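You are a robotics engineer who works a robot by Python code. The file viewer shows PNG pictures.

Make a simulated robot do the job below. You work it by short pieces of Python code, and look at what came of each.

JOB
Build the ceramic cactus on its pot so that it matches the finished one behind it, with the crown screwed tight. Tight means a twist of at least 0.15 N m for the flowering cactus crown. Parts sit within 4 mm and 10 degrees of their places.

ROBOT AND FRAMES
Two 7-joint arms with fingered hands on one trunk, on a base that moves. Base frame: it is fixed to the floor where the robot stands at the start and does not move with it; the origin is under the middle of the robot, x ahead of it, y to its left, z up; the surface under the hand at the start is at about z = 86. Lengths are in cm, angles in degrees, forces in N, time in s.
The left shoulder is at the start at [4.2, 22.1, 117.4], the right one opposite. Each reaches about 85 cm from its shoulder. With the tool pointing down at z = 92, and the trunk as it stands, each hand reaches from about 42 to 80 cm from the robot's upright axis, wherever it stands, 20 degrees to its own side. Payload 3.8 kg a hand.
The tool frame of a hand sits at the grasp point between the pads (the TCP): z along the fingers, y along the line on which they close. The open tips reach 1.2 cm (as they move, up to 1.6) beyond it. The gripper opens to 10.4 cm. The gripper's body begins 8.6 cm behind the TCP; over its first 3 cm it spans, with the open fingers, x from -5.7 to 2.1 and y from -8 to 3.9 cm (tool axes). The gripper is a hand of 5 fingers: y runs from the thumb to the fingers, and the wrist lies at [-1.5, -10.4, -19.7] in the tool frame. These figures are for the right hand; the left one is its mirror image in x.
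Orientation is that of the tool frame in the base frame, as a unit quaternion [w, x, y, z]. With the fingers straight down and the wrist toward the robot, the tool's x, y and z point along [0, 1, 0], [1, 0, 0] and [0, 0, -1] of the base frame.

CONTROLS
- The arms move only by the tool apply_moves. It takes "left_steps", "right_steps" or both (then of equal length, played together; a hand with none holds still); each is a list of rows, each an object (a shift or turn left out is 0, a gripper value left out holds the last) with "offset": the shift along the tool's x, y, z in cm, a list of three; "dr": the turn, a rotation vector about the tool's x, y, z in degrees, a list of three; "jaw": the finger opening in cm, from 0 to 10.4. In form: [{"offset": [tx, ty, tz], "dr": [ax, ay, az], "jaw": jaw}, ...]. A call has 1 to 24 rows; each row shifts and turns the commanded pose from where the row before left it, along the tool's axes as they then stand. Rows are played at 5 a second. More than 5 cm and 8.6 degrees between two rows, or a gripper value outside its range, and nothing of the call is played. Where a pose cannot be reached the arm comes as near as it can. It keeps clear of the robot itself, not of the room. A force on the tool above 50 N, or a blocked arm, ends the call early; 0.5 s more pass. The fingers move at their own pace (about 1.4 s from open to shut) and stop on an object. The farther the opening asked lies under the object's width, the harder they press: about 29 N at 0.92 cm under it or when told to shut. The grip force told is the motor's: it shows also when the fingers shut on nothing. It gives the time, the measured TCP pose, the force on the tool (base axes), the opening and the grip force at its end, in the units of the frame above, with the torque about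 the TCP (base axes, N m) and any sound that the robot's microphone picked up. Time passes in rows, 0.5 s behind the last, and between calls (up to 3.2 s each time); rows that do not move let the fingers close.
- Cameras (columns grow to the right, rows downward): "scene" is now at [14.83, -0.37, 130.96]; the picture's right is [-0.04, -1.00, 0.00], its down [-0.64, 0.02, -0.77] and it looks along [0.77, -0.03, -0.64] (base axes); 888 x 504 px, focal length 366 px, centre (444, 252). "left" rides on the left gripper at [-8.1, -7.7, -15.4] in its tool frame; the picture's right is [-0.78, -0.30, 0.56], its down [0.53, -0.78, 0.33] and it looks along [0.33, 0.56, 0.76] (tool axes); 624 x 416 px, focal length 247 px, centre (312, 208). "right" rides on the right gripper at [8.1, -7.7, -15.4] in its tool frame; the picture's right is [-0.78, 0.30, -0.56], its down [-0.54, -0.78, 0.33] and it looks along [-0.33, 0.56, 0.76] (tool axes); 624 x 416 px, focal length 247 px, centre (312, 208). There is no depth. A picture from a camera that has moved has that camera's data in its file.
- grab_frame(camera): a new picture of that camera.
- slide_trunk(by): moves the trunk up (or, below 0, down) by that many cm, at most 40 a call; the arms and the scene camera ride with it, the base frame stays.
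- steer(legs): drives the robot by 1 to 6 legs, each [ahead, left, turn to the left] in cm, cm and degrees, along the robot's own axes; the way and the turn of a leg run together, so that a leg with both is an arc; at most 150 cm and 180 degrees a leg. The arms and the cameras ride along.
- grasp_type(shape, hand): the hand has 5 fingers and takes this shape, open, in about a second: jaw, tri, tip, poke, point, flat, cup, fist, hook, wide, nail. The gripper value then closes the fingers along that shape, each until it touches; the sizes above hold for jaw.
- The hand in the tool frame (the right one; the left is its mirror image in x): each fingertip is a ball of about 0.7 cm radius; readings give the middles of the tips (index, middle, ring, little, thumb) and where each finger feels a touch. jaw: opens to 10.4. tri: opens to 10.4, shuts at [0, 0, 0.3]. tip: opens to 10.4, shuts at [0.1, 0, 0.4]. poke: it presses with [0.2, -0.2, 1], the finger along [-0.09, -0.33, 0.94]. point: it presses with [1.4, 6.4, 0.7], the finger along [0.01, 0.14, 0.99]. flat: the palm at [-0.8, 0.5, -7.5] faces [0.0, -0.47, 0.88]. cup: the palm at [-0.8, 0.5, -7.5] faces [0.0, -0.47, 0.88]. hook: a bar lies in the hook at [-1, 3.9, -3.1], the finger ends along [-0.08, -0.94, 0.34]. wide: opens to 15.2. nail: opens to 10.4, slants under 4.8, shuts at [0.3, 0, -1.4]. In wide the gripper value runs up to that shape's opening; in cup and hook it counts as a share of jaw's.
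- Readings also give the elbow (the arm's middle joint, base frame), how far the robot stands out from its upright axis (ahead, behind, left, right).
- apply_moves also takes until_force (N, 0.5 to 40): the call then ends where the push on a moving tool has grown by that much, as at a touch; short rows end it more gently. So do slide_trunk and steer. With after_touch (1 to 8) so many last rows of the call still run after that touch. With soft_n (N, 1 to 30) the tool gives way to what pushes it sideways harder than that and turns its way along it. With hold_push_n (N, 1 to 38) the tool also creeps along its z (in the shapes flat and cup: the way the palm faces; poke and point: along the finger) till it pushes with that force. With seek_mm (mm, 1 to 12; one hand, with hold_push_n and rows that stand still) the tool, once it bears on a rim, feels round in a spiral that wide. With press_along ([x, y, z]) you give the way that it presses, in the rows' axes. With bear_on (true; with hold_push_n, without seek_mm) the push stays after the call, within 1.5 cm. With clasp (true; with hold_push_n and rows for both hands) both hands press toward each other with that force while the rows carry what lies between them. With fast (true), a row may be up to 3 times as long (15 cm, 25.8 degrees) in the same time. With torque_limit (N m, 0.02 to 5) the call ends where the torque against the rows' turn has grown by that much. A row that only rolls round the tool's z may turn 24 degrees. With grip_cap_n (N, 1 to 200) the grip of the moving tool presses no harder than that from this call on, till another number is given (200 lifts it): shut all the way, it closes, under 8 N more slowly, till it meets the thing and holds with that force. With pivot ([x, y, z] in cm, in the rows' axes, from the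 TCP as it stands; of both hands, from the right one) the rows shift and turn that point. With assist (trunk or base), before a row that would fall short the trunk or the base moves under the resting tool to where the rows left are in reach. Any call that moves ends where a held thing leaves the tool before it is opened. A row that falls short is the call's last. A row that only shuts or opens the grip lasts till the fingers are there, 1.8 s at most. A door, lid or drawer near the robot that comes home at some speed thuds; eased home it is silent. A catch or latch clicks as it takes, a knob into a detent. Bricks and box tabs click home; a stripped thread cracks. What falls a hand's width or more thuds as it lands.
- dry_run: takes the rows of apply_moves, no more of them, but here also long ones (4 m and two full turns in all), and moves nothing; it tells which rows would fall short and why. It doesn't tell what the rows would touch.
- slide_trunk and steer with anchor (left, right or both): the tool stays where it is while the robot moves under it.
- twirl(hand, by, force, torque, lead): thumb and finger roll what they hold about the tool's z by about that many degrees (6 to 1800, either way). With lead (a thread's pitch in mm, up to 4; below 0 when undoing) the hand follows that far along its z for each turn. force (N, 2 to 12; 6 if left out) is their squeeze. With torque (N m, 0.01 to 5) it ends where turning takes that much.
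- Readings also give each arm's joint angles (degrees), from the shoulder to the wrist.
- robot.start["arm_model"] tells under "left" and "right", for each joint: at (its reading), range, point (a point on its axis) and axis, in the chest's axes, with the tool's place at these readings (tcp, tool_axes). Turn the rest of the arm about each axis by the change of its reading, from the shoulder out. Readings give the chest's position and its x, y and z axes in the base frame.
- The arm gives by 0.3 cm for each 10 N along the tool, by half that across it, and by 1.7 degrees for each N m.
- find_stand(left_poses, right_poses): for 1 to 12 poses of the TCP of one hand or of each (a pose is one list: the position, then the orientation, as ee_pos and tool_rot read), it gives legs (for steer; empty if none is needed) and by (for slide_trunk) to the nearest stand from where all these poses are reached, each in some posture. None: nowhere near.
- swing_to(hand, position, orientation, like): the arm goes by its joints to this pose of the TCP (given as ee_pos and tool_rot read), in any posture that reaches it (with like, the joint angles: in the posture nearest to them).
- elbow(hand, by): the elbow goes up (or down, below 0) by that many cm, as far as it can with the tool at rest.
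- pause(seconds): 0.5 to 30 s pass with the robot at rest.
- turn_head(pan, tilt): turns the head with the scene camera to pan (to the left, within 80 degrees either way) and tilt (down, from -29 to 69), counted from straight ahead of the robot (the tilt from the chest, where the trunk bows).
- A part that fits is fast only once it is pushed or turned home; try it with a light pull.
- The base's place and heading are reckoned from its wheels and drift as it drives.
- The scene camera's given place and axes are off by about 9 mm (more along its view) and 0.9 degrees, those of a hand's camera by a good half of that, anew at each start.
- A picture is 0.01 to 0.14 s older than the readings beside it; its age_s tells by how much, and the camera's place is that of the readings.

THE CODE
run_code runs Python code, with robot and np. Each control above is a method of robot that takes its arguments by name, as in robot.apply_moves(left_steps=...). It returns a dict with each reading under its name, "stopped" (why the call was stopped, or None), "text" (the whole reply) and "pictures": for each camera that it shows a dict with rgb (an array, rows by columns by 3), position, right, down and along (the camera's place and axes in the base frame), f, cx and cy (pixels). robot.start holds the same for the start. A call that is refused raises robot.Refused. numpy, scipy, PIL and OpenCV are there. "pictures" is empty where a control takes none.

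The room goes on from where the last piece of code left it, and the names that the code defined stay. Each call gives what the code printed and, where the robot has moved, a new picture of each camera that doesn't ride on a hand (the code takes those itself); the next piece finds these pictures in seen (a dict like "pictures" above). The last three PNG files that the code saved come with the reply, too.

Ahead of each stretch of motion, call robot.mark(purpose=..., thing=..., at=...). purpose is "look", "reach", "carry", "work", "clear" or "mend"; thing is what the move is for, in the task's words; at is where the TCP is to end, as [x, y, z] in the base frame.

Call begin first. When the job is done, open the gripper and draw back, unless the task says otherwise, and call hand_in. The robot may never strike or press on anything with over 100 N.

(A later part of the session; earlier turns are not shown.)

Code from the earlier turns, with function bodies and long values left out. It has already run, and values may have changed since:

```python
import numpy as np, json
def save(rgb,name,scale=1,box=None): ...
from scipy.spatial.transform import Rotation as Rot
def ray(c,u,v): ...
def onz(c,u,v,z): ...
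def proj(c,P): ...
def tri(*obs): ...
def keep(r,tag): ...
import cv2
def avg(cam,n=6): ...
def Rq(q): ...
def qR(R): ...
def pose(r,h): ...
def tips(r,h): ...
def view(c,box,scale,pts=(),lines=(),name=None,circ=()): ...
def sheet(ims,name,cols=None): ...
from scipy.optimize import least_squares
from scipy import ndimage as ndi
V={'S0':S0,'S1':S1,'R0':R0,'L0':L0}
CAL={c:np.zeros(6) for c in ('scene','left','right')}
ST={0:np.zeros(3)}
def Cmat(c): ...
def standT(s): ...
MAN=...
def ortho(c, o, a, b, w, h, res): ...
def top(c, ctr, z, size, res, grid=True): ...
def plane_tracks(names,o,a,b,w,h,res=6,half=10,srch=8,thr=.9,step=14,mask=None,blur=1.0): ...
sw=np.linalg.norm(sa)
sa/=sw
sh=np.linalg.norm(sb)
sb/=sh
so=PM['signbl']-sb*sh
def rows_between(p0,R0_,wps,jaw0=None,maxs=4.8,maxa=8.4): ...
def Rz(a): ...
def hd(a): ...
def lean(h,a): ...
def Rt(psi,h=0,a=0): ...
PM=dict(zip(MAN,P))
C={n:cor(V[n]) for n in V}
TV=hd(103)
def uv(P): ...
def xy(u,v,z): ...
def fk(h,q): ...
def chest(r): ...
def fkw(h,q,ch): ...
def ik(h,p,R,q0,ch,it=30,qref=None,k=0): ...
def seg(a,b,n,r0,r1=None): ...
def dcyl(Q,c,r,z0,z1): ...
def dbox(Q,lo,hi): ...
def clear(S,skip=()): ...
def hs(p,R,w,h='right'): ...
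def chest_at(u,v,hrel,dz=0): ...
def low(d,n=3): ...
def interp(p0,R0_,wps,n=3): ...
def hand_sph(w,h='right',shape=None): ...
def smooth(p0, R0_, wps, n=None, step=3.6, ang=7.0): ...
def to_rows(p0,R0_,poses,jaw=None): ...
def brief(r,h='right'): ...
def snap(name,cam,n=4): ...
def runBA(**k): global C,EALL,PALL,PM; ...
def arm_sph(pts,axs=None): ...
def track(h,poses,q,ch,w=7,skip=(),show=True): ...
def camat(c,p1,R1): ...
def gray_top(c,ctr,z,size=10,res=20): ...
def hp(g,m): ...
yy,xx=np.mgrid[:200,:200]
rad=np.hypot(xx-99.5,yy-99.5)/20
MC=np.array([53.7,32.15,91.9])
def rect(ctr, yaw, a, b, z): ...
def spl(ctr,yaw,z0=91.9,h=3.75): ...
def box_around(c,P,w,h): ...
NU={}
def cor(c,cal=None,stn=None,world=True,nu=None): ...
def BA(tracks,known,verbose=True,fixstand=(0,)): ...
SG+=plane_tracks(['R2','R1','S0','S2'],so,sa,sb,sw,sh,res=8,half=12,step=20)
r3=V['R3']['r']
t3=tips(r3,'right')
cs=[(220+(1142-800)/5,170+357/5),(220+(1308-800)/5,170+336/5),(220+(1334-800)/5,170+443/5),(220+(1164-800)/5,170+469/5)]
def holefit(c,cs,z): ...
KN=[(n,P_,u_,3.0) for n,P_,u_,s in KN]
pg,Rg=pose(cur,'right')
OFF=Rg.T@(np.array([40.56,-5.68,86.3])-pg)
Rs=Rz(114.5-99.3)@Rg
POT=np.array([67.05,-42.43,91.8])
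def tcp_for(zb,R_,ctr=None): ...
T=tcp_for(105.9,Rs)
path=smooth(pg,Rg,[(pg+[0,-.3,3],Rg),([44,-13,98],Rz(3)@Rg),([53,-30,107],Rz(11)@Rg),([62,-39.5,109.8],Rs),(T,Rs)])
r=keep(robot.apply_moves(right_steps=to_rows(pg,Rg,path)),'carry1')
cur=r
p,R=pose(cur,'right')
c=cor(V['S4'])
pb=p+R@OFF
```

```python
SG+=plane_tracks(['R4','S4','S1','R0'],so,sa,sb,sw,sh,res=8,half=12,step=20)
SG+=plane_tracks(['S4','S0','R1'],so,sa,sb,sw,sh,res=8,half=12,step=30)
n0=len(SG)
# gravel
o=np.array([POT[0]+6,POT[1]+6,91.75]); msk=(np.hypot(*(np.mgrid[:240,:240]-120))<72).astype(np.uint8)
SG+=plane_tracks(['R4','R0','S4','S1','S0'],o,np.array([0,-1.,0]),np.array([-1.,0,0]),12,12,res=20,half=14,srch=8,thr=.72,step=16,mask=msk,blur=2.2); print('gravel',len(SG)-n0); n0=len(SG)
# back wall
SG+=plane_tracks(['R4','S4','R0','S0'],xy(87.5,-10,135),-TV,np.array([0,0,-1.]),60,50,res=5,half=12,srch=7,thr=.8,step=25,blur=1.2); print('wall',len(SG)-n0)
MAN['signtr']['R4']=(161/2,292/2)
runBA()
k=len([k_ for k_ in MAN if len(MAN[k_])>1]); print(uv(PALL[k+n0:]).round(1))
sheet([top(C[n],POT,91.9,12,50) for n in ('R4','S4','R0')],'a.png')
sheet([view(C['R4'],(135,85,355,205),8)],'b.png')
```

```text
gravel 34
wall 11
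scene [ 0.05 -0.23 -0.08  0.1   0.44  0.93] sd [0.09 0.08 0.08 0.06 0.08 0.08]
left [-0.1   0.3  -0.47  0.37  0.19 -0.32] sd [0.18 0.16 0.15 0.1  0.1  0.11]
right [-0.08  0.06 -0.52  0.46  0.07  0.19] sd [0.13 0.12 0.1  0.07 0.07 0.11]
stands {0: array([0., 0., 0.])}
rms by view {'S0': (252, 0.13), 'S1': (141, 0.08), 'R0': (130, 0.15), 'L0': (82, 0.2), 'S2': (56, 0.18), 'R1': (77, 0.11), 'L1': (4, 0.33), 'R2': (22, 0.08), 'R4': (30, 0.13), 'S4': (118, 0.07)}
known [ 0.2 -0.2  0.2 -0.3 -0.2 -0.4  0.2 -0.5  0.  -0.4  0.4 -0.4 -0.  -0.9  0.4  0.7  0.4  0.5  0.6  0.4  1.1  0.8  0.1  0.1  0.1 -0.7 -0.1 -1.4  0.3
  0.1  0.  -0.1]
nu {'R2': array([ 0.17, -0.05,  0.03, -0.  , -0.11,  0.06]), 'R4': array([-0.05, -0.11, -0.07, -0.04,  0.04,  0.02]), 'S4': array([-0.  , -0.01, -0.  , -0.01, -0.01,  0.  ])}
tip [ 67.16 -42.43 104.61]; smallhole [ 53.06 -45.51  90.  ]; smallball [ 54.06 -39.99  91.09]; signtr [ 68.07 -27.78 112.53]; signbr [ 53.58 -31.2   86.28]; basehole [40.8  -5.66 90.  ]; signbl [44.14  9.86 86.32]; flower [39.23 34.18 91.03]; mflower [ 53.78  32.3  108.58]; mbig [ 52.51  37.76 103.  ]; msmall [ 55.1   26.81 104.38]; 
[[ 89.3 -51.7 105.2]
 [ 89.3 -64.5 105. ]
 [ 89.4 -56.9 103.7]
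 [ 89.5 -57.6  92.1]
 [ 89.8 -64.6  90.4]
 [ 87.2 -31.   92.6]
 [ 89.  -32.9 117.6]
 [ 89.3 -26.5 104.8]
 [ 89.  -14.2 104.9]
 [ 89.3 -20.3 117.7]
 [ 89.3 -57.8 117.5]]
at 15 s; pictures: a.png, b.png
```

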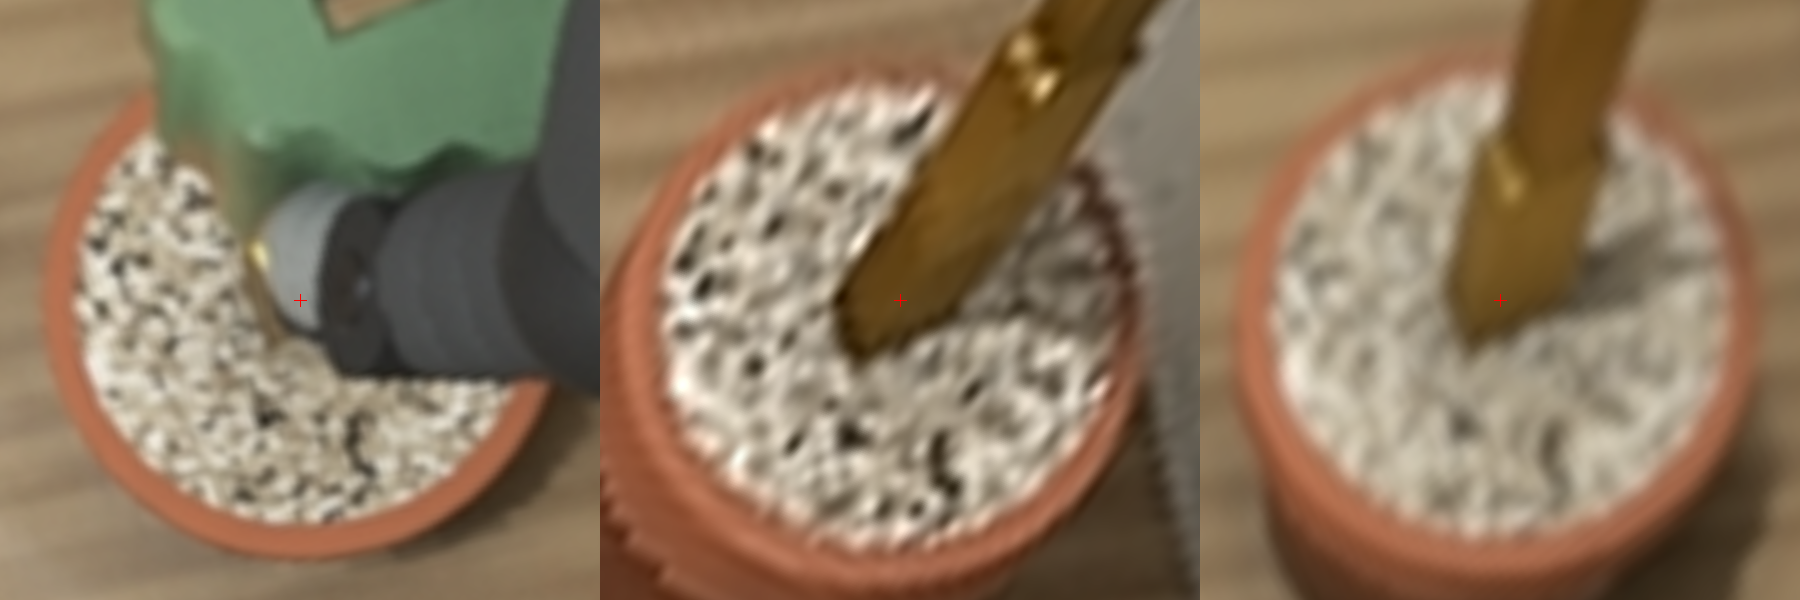

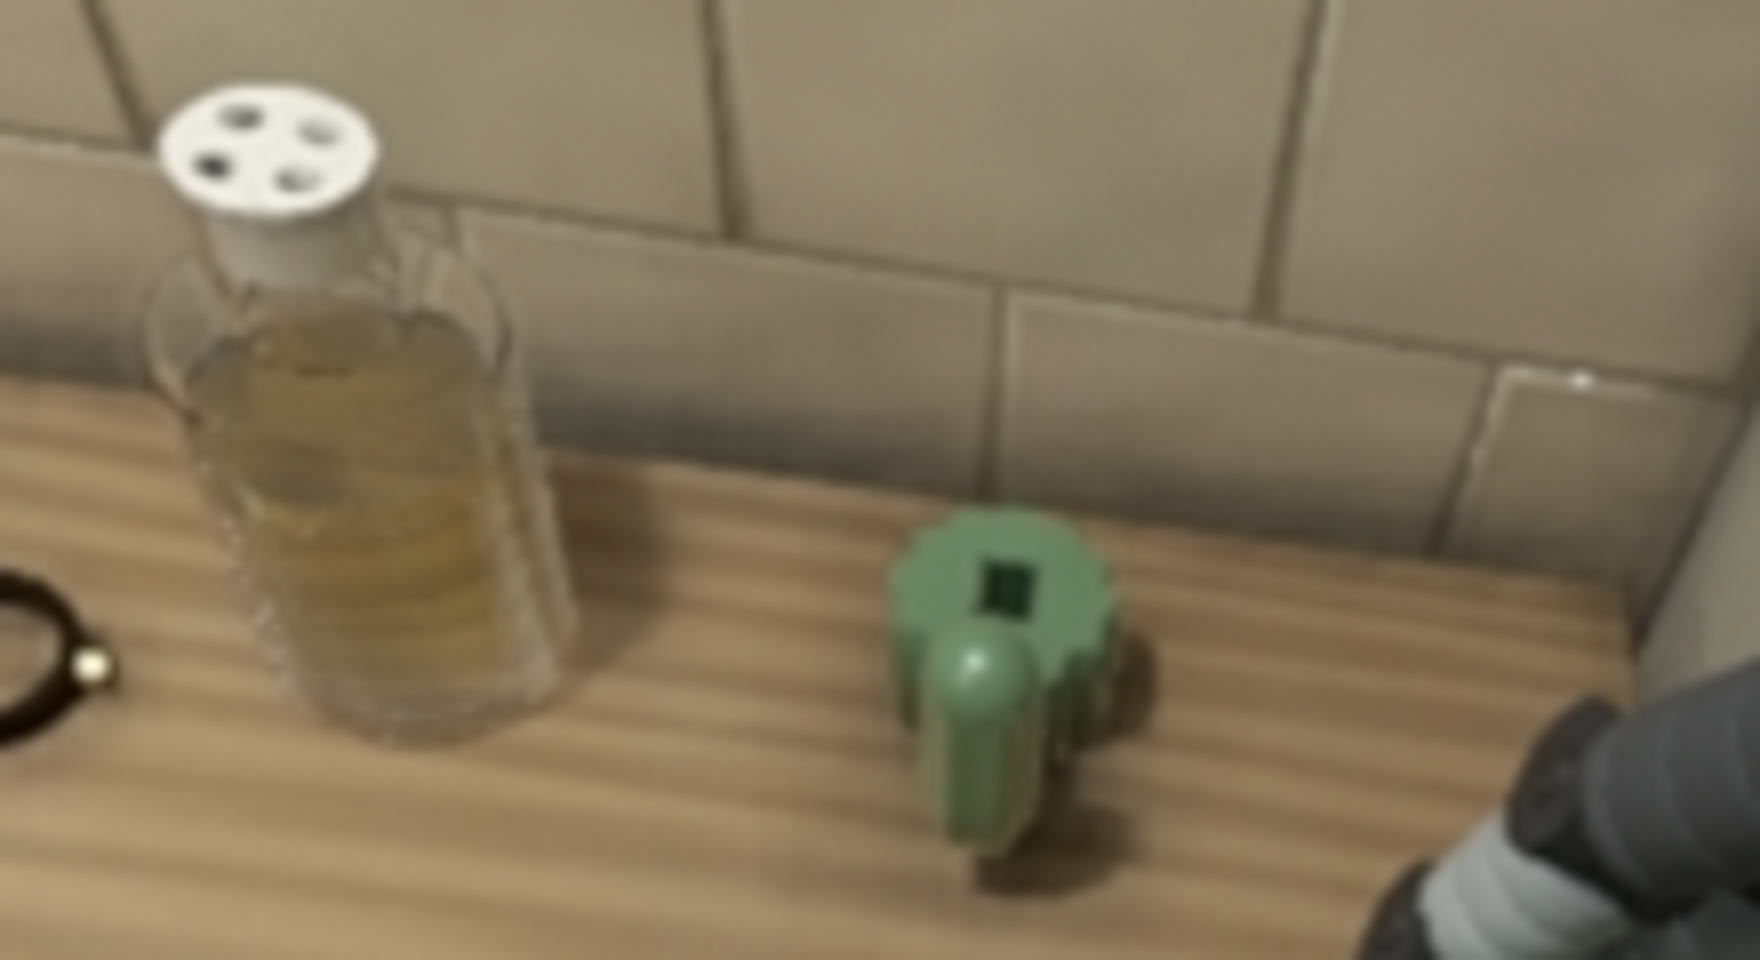

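```python
def edgefit(c,model,x0,srch=2.5,chan=None,iters=3,prior=None,mask=None):
    # model(x)-> list of (points Nx3, outward offsets Nx3, sign or 0); finds strongest colour edge along normals and fits x
    img=np.asarray(c['rgb']).astype(float); x=np.array(x0,float)
    for it in range(iters):
        Pp,Nn=model(x); u=proj(c,Pp); n=proj(c,Pp+0.02*Nn)-u; tn=proj(c,Pp+0.02*np.cross([0,0,1.],Nn))-u
        nn=np.c_[-tn[:,1],tn[:,0]]; nn/=np.linalg.norm(nn,axis=1)[:,None]; nn*=np.sign((nn*n).sum(1))[:,None]
        s=np.arange(-srch,srch+.01,.1); G=u[:,None,:]+s[None,:,None]*nn[:,None,:]
        prof=np.stack([ndi.map_coordinates(img[...,k],[G[...,1]-.5,G[...,0]-.5],order=3,mode='nearest') for k in range(3)],-1)
        g=np.gradient(ndi.gaussian_filter1d(prof,3,axis=1),axis=1); g=np.linalg.norm(g,axis=2) if chan is None else g@np.array(chan,float)
        j=g.argmax(1); ok=(j>1)&(j<len(s)-2)&(g.max(1)>0.25*np.median(g.max(1))); tgt=u+s[j][:,None]*nn
        def f(x_):
            e=((proj(c,model(x_)[0])-tgt)*nn).sum(1)[ok]/.3
            return e if prior is None else np.r_[e,(x_-np.array(x0))/np.array(prior)]
        sol=least_squares(f,x,loss='cauchy'); x=sol.x
    return x,round(float(np.median(np.abs(sol.fun))*.3),2),int(ok.sum())
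def circ_model(z,angs):
    def m(x):
        N=np.array([hd(a) for a in angs]); return np.array([x[0],x[1],z])+x[2]*N,N
    return m
def rect_model(z):
    def m(x):
        Pp=[];N=[]
        for k in range(4):
            a,b=(x[3],x[4]) if k%2==0 else (x[4],x[3]); n=hd(x[2]+90*k);t=hd(x[2]+90*k+90)
            for s in np.linspace(-.36,.36,12): Pp.append(np.array([x[0],x[1],z])+a/2*n+s*b*t);N.append(n)
        return np.array(Pp),np.array(N)
    return m
for z in (91.8,92.1):
  for n,angs in (('R4',range(60,235,3)),('R0',list(range(5,310,3))),('S4',range(-10,290,3))):
    print(z,n,edgefit(C[n],circ_model(z,angs),[67.15,-42.45,4.55],chan=[1,-1,-.3]))
p,R=pose(cur,'right')
print('R3',edgefit(C['R3'],rect_model(90.0),[40.55,-5.66,99.3,2.48,1.66],chan=[0,1,0]))
print('R2',edgefit(C['R2'],rect_model(90.0),[40.8,-5.66,99.3,2.48,1.66],chan=[0,1,0]))
print('R1',edgefit(C['R1'],rect_model(90.0),[40.8,-5.66,99.3,2.48,1.66],chan=[0,1,0]))
x,_,_=res_=edgefit(C['R4'],rect_model(p[2]+1.13),[67.0,-42.7,113.5,2.48,1.66],chan=[0,1,0]);print('R4',res_)
sheet([view(C['R4'],(270,215,350,295),10,lines=[rect(x,x[2],x[3],x[4],p[2]+1.13),rect(x,x[2],x[3]-.24,x[4]-.24,p[2]+1.13-3.68)]),view(C['R3'],(270,215,350,295),10,lines=[rect([40.6,-5.66],99.3,2.48,1.66,90),rect([40.6,-5.66],99.3,2.24,1.42,86.32)])],'a.png')
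```

```text
91.8 R4 (array([ 67.15, -42.52,   4.58]), 0.1, 59)
91.8 R0 (array([ 66.97, -42.46,   4.59]), 0.1, 102)
91.8 S4 (array([ 66.84, -42.29,   4.56]), 0.19, 100)
92.1 R4 (array([ 67.09, -42.5 ,   4.55]), 0.1, 59)
92.1 R0 (array([ 66.73, -42.39,   4.55]), 0.1, 102)
92.1 S4 (array([ 66.44, -42.02,   4.53]), 0.17, 100)
R3 (array([40.43, -5.53, 99.85,  2.29,  1.65]), 0.1, 48)
R2 (array([40.82, -5.62, 98.32,  2.3 ,  1.65]), 0.11, 48)
R1 (array([40.81, -5.64, 98.45,  2.3 ,  1.63]), 0.1, 48)
R4 (array([ 66.97, -42.65, 114.23,   2.31,   1.57]), 0.09, 48)
at 15 s; pictures: a.png
```

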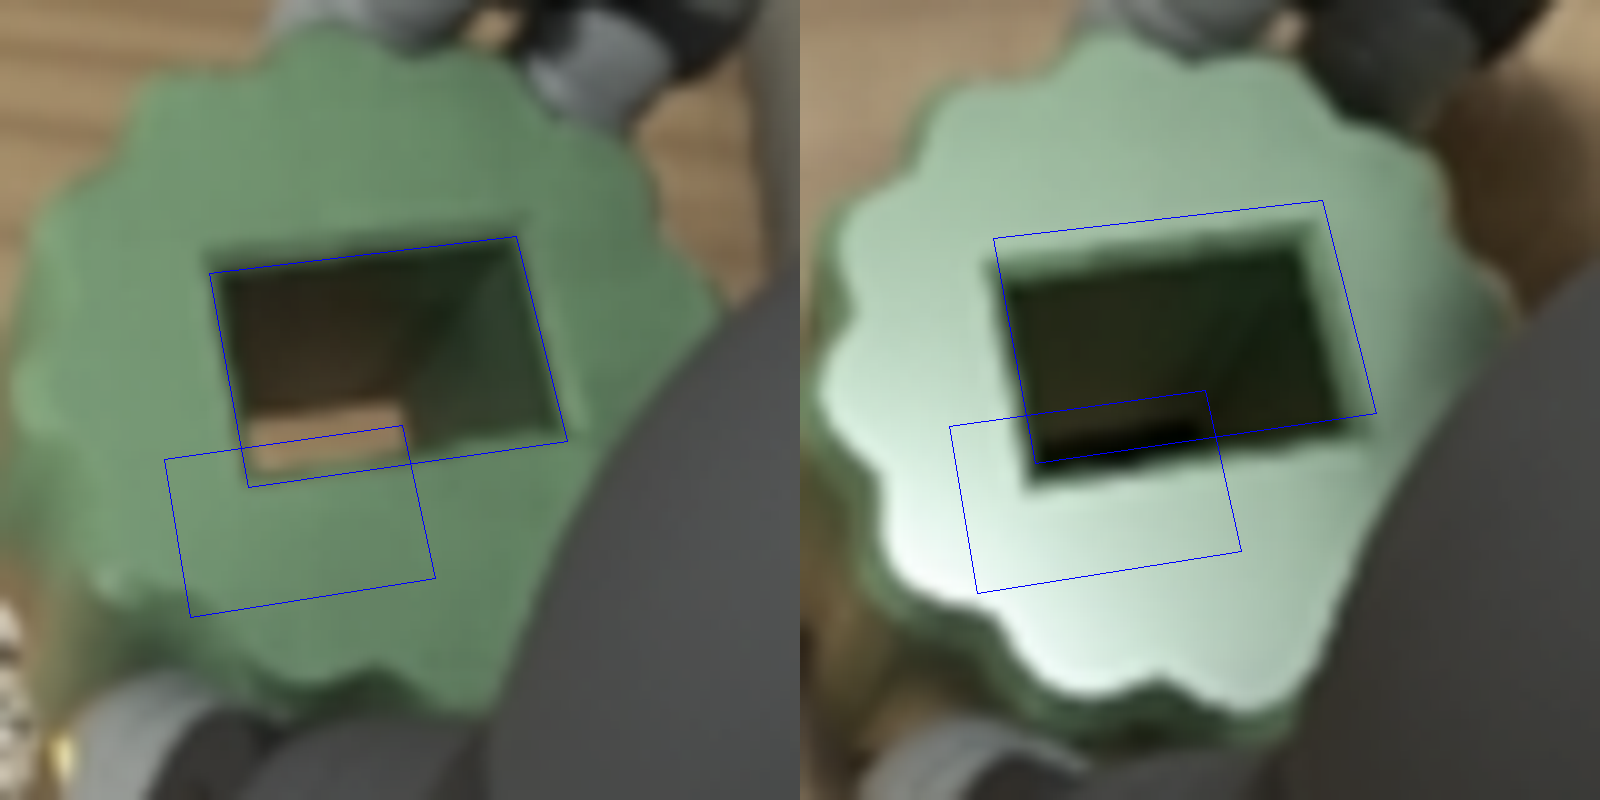

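```python
POT=np.array([67.18,-42.48,91.6])
def rel(wps,h='right',jaw=None,**kw):
    # wps: world displacements (cumulative) [+ optional yaw] from the present pose
    global cur
    p,R=pose(cur,h); poses=[(p+np.array(w[:3],float),Rz(w[3] if len(w)>3 else 0)@R) for w in wps]
    r=keep(robot.apply_moves(**{h+'_steps':to_rows(p,R,poses,jaw)},**kw),'rel'); cur=r; brief(r,h); return r
r=rel([[.06,.16,-.7,.3],[.06,.16,-3.5,.3],[.06,.16,-6.5,.3],[.06,.16,-9.3,.3]],until_force=4)
snap('R5','right');snap('S5','scene')
c=cor(V['S5'])
sheet([view(c,box_around(c,POT+[0,0,8],100,130),7),view(V['R5'],(250,190,370,320),7)],'a.png')
```

```text
stopped: None | t 20.1
{'ee_pos': [67.2, -42.41, 99.28], 'tool_rot': [-0.135, 0.728, 0.656, 0.148], 'force': [-0.3, 0.4, -0.8], 'torque': [-0.02, 0.02, 0.01], 'width': 4.2, 'grasp_force': 15.4, 'shape': 'tri', 'fingertips': [[0.92, 2.71, 0.42], [-0.73, 2.77, 0.35], [-2.49, -0.47, -6.57], [-3.69, -0.55, -7.14], [0.05, -3.2, 0.3]], 'touch': [[0.8, 2.31, 0.34], [-0.63, 2.4, 0.51], None, None, [0.0, -2.67, 0.25]], 'joint angles': [67.7, 41.7, -20.7, 49.6, 64.2, -72.5, -0.2], 'elbow': [25.59, -40.83, 108.83], "joints allow a turn about the tool's z of": [70.0, -20.0]}
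{'trunk travel left (down, up)': [-25.0, 20.6], 'robot x, y, heading': [-0.0, 0.01, -0.2], 'stands out': [73.3, 31.6, 57.6, 55.8], 'chest position': [0.3, -0.02, 117.83], 'chest axes': [[0.9936, 0.0, -0.1132], [0.0, 1.0, 0.0001], [0.1132, -0.0001, 0.9936]], 'head pan, tilt': [-33.0, 27.0]}
at 20 s; pictures: scene, a.png
```

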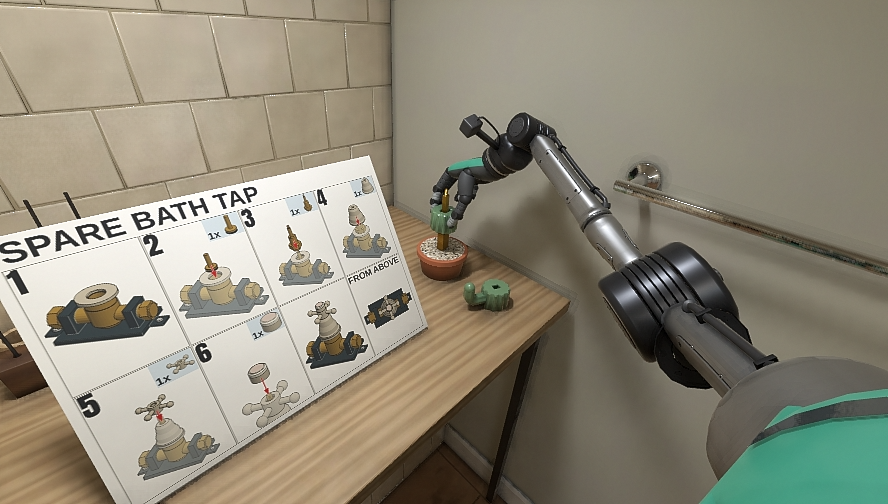

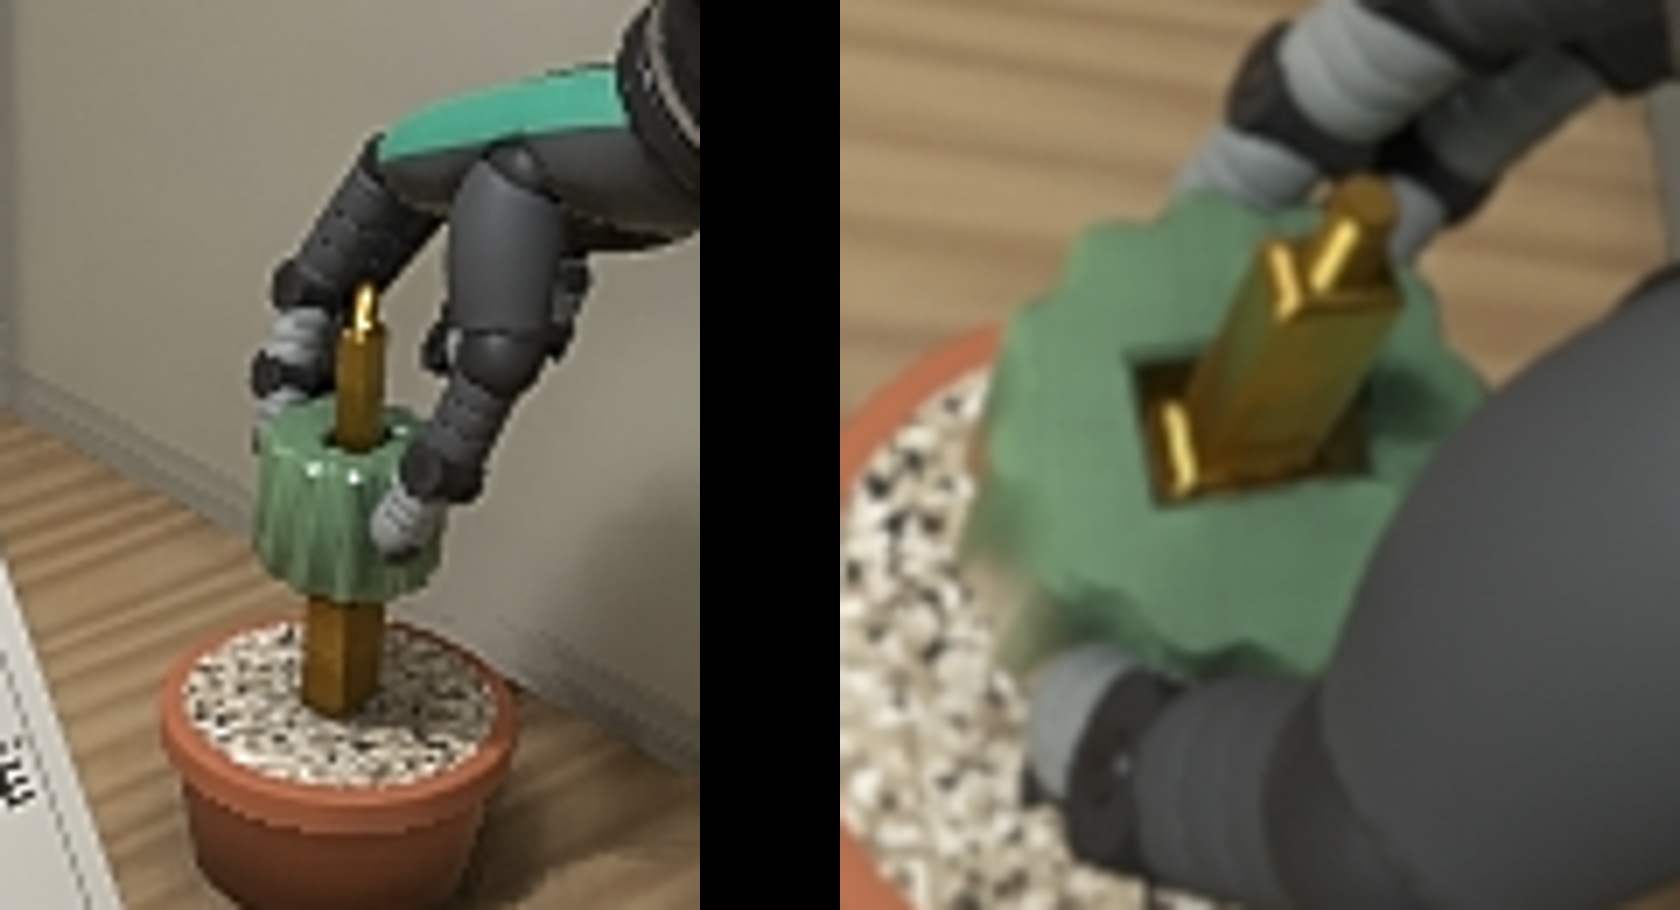

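```python
SG+=plane_tracks(['R5','S5','R4','S1'],so,sa,sb,sw,sh,res=8,half=12,step=20)
o=np.array([POT[0]+6,POT[1]+6,91.6])
SG+=plane_tracks(['R5','R4','R0','S5'],o,np.array([0,-1.,0]),np.array([-1.,0,0]),12,12,res=20,half=14,srch=8,thr=.8,step=16,mask=msk,blur=2.2)
runBA(verbose=False); print(CAL,NU['R5'])
p,R=pose(cur,'right')
zt=p[2]+1.13
x,_,_=res_=edgefit(C['R5'],rect_model(zt),[67.05,-42.45,114.5,2.3,1.57],chan=[0,1,0],prior=[1,1,5,.05,.05]);print('R5',res_)
def spl(ctr,yaw,z0=91.6,h=3.85,ks=(0,1,2)):
    L=[]
    for k,(a,b) in enumerate(((2.1,1.35),(1.6,1.0),(1.1,.7))):
        if k not in ks: continue
        r0=rect(ctr,yaw,a,b,z0+k*h);r1=rect(ctr,yaw,a,b,z0+(k+1)*h-.1); L+=[r0,r1]+[[x,y] for x,y in zip(r0[:4],r1[:4])]
    return L+[[np.array([ctr[0],ctr[1],104.6])+.27*hd(a) for a in range(0,361,30)]]
sheet([view(C['R5'],(275,205,345,275),12,lines=[rect(x,x[2],2.48,1.66,zt)]+spl(POT,114.5,ks=(1,2))),view(C['R5'],(275,205,345,275),12)],'a.png')
sheet([top(C['R5'],POT,z,4,150) for z in (zt,103.05,104.6)],'b.png')
```

```text
tip [ 67.1  -42.41 104.63]; smallhole [ 53.01 -45.47  90.04]; smallball [ 54.02 -39.96  91.13]; signtr [ 68.02 -27.77 112.54]; signbr [ 53.53 -31.18  86.32]; basehole [40.78 -5.66 90.03]; signbl [44.13  9.85 86.35]; flower [39.23 34.17 91.05]; mflower [ 53.77  32.29 108.59]; mbig [ 52.51  37.75 103.01]; msmall [ 55.09  26.8  104.39]; 
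{'scene': array([ 0.05, -0.22, -0.07,  0.1 ,  0.44,  0.93]), 'left': array([-0.09,  0.32, -0.45,  0.37,  0.19, -0.33]), 'right': array([-0.06,  0.07, -0.49,  0.45,  0.08,  0.18])} [ 0.1   0.08  0.07  0.01 -0.04  0.02]
R5 (array([ 66.95, -42.39, 114.08,   2.3 ,   1.64]), 0.1, 37)
at 20 s; pictures: a.png, b.png
```

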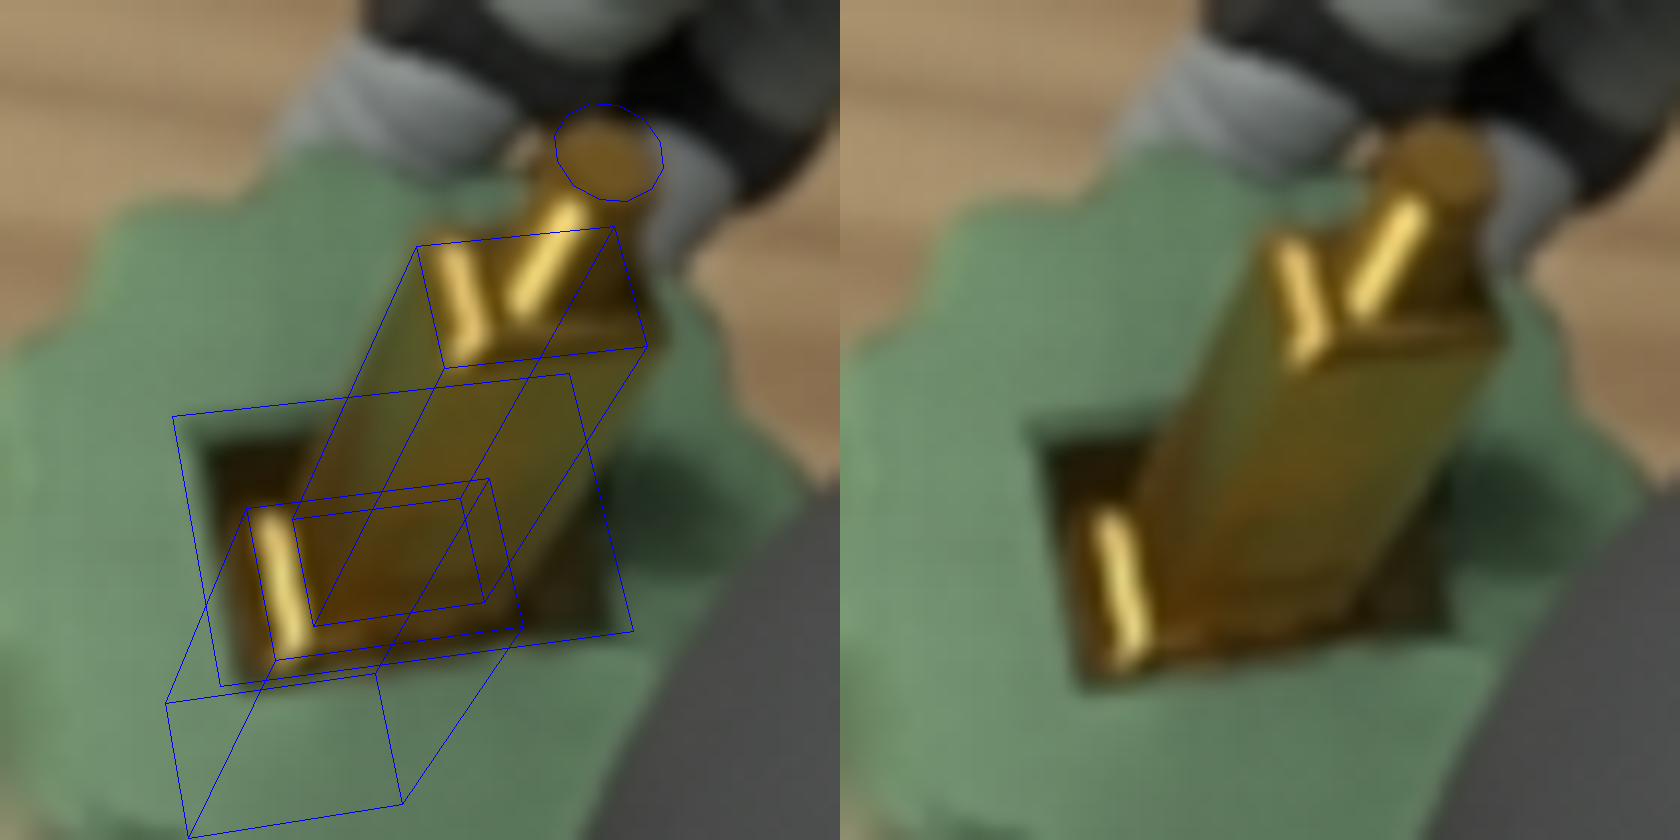

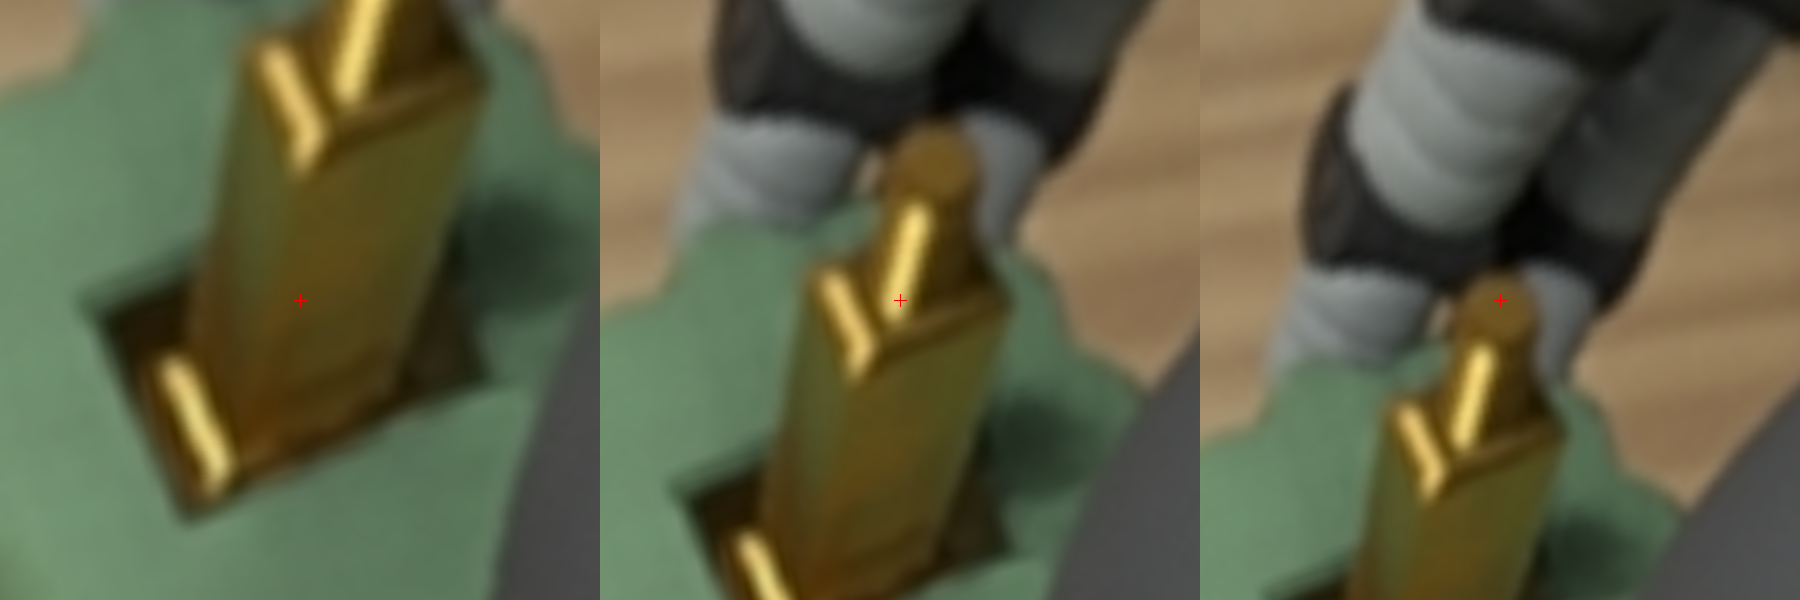

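```python
POT=np.array([67.15,-42.5,91.6])
r=rel([[.15,-.06,-.5,.2],[.15,-.06,-1.2,.2],[.15,-.06,-1.9,.2],[.17,-.06,-4.3,.2],[.17,-.06,-4.8,.2],[.17,-.06,-5.2,.2],[.17,-.06,-5.5,.2]],until_force=5)
snap('R6','right');snap('S6','scene')
c=cor(V['S6'])
sheet([view(c,box_around(c,POT+[0,0,8],100,130),7),view(V['R6'],(250,160,400,320),6)],'a.png')
```

```text
stopped: stopped in row 7 (right hand): the force on the tool changed by as much as was asked; the commanded pose now lies on the row's line, as far along as the tool got | t 23.1
{'ee_pos': [67.35, -42.36, 94.45], 'tool_rot': [-0.134, 0.728, 0.656, 0.148], 'force': [-0.8, 1.1, 0.0], 'torque': [0.0, 0.04, 0.02], 'width': 4.24, 'grasp_force': 15.7, 'shape': 'tri', 'fingertips': [[0.92, 2.71, 0.42], [-0.81, 2.76, 0.47], [-2.49, -0.47, -6.57], [-3.69, -0.55, -7.14], [0.04, -3.17, 0.19]], 'touch': [[0.7, 2.24, 0.36], [-0.75, 2.46, 0.5], None, None, [-0.1, -2.72, 0.26]], 'joint angles': [63.8, 40.3, -19.7, 46.9, 64.7, -67.8, -3.7], 'elbow': [25.23, -40.21, 107.48], "joints allow a turn about the tool's z of": [70.0, -20.0]}
{'trunk travel left (down, up)': [-25.0, 20.6], 'robot x, y, heading': [-0.0, 0.01, -0.2], 'stands out': [73.5, 31.6, 57.7, 56.0], 'chest position': [0.27, 0.02, 117.83], 'chest axes': [[0.9936, 0.0001, -0.113], [-0.0001, 1.0, -0.0002], [0.113, 0.0003, 0.9936]], 'head pan, tilt': [-33.0, 27.0], 'stopped in row 7 (right hand)': "the force on the tool changed by as much as was asked; the commanded pose now lies on the row's line, as far along as the tool got"}
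at 23 s; pictures: scene, a.png
```

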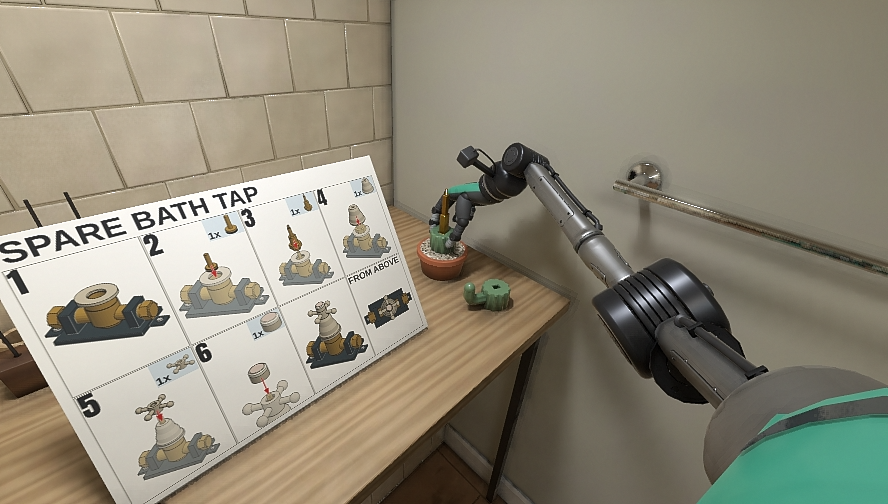

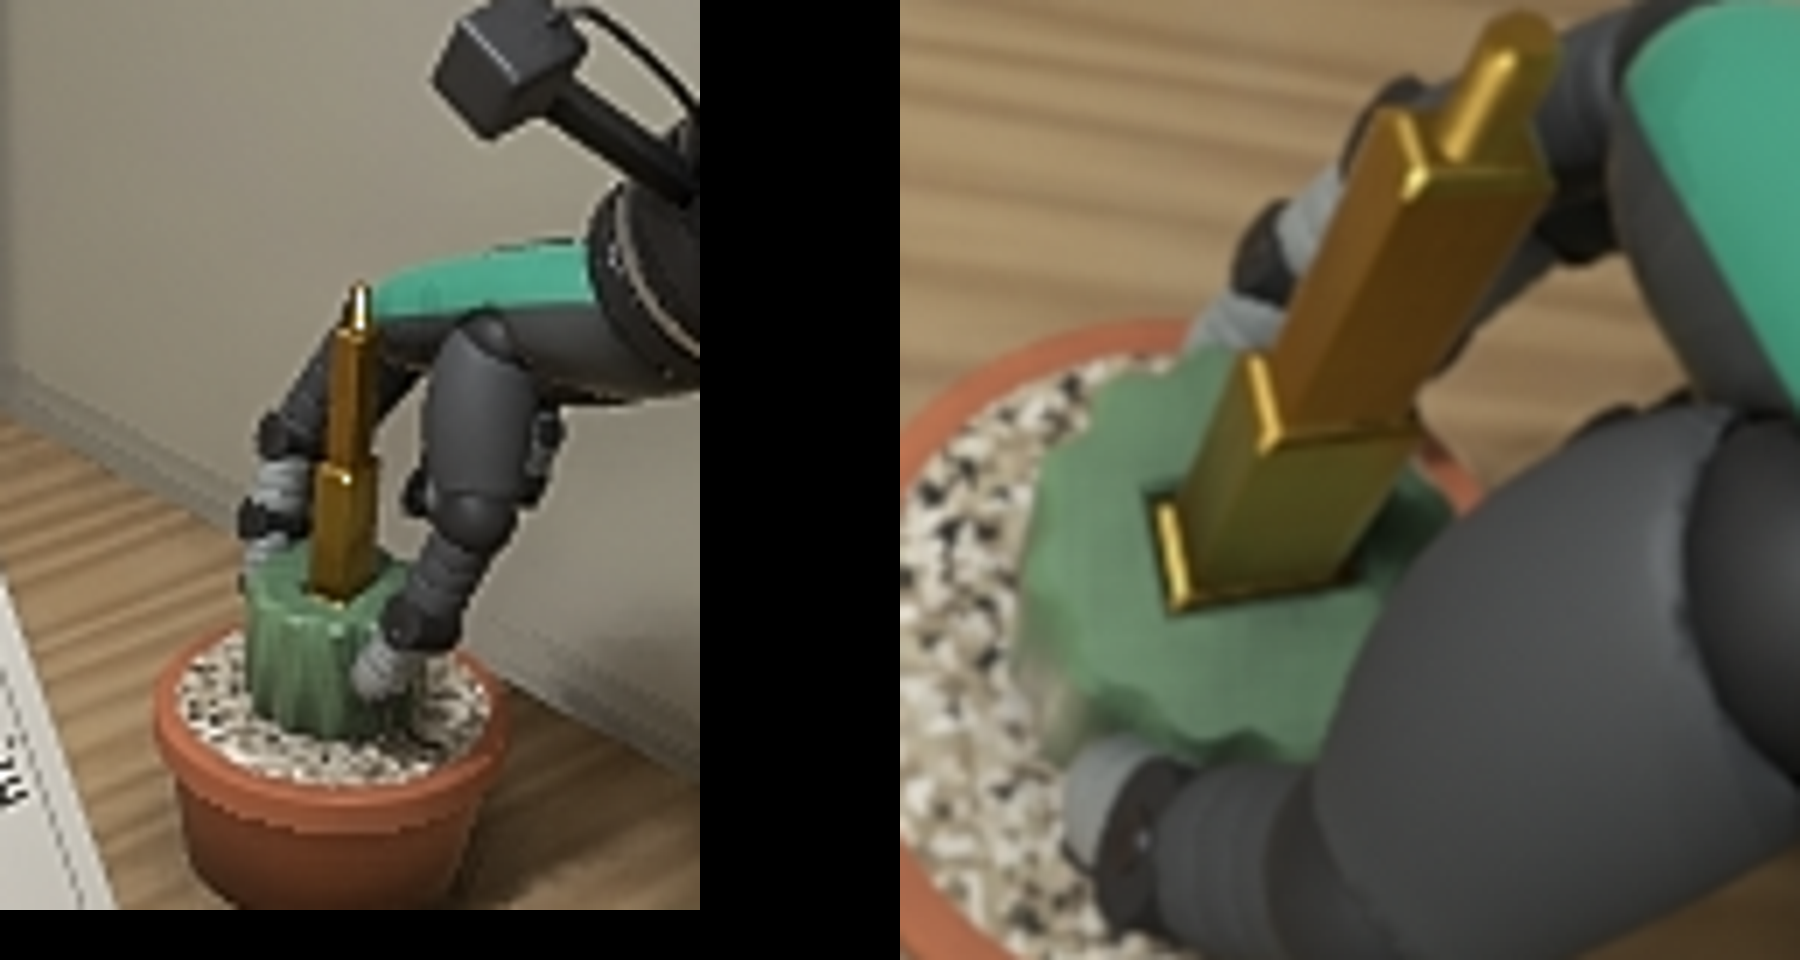

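```python
SG+=plane_tracks(['R6','R5','S6'],so,sa,sb,sw,sh,res=8,half=12,step=20)
SG+=plane_tracks(['R6','R5','R4'],o,np.array([0,-1.,0]),np.array([-1.,0,0]),12,12,res=20,half=14,srch=8,thr=.8,step=16,mask=msk,blur=2.2)
SG+=plane_tracks(['R6','R5','R4','S6'],xy(89.3,-10,135),-TV,np.array([0,0,-1.]),60,50,res=5,half=12,srch=5,thr=.85,step=25,blur=1.2)
MAN['farhole']={'R4':(135+1008/8,85+590/8),'R0':(284.3,84.6)}
MAN['farball']={'R4':(135+982/8,85+672/8),'R0':(287.9,89.4)}
runBA(verbose=False)
F=PM['farhole']
sheet([view(C[n],box_around(C[n],F+[-2,3,2],170,130),4,pts=[F,PM['farball']]) for n in ('R4','R5','R6')],'a.png')
sheet([top(C[n],F+[-2,0,0],90.0,14,40) for n in ('R4','R5','R6')],'b.png')
save(V['R6']['rgb'],'r.png',2)
```

```text
tip [ 67.12 -42.4  104.63]; smallhole [ 53.03 -45.47  90.03]; smallball [ 54.03 -39.96  91.12]; signtr [ 68.03 -27.76 112.54]; signbr [ 53.55 -31.18  86.32]; basehole [40.78 -5.66 90.03]; signbl [44.13  9.85 86.35]; flower [39.23 34.17 91.05]; mflower [ 53.77  32.29 108.6 ]; mbig [ 52.5   37.75 103.01]; msmall [ 55.08  26.8  104.39]; farhole [ 90.4 -32.3  90.2]; farball [ 84.75 -33.48  94.11];
at 23 s; pictures: b.png, r.png
```

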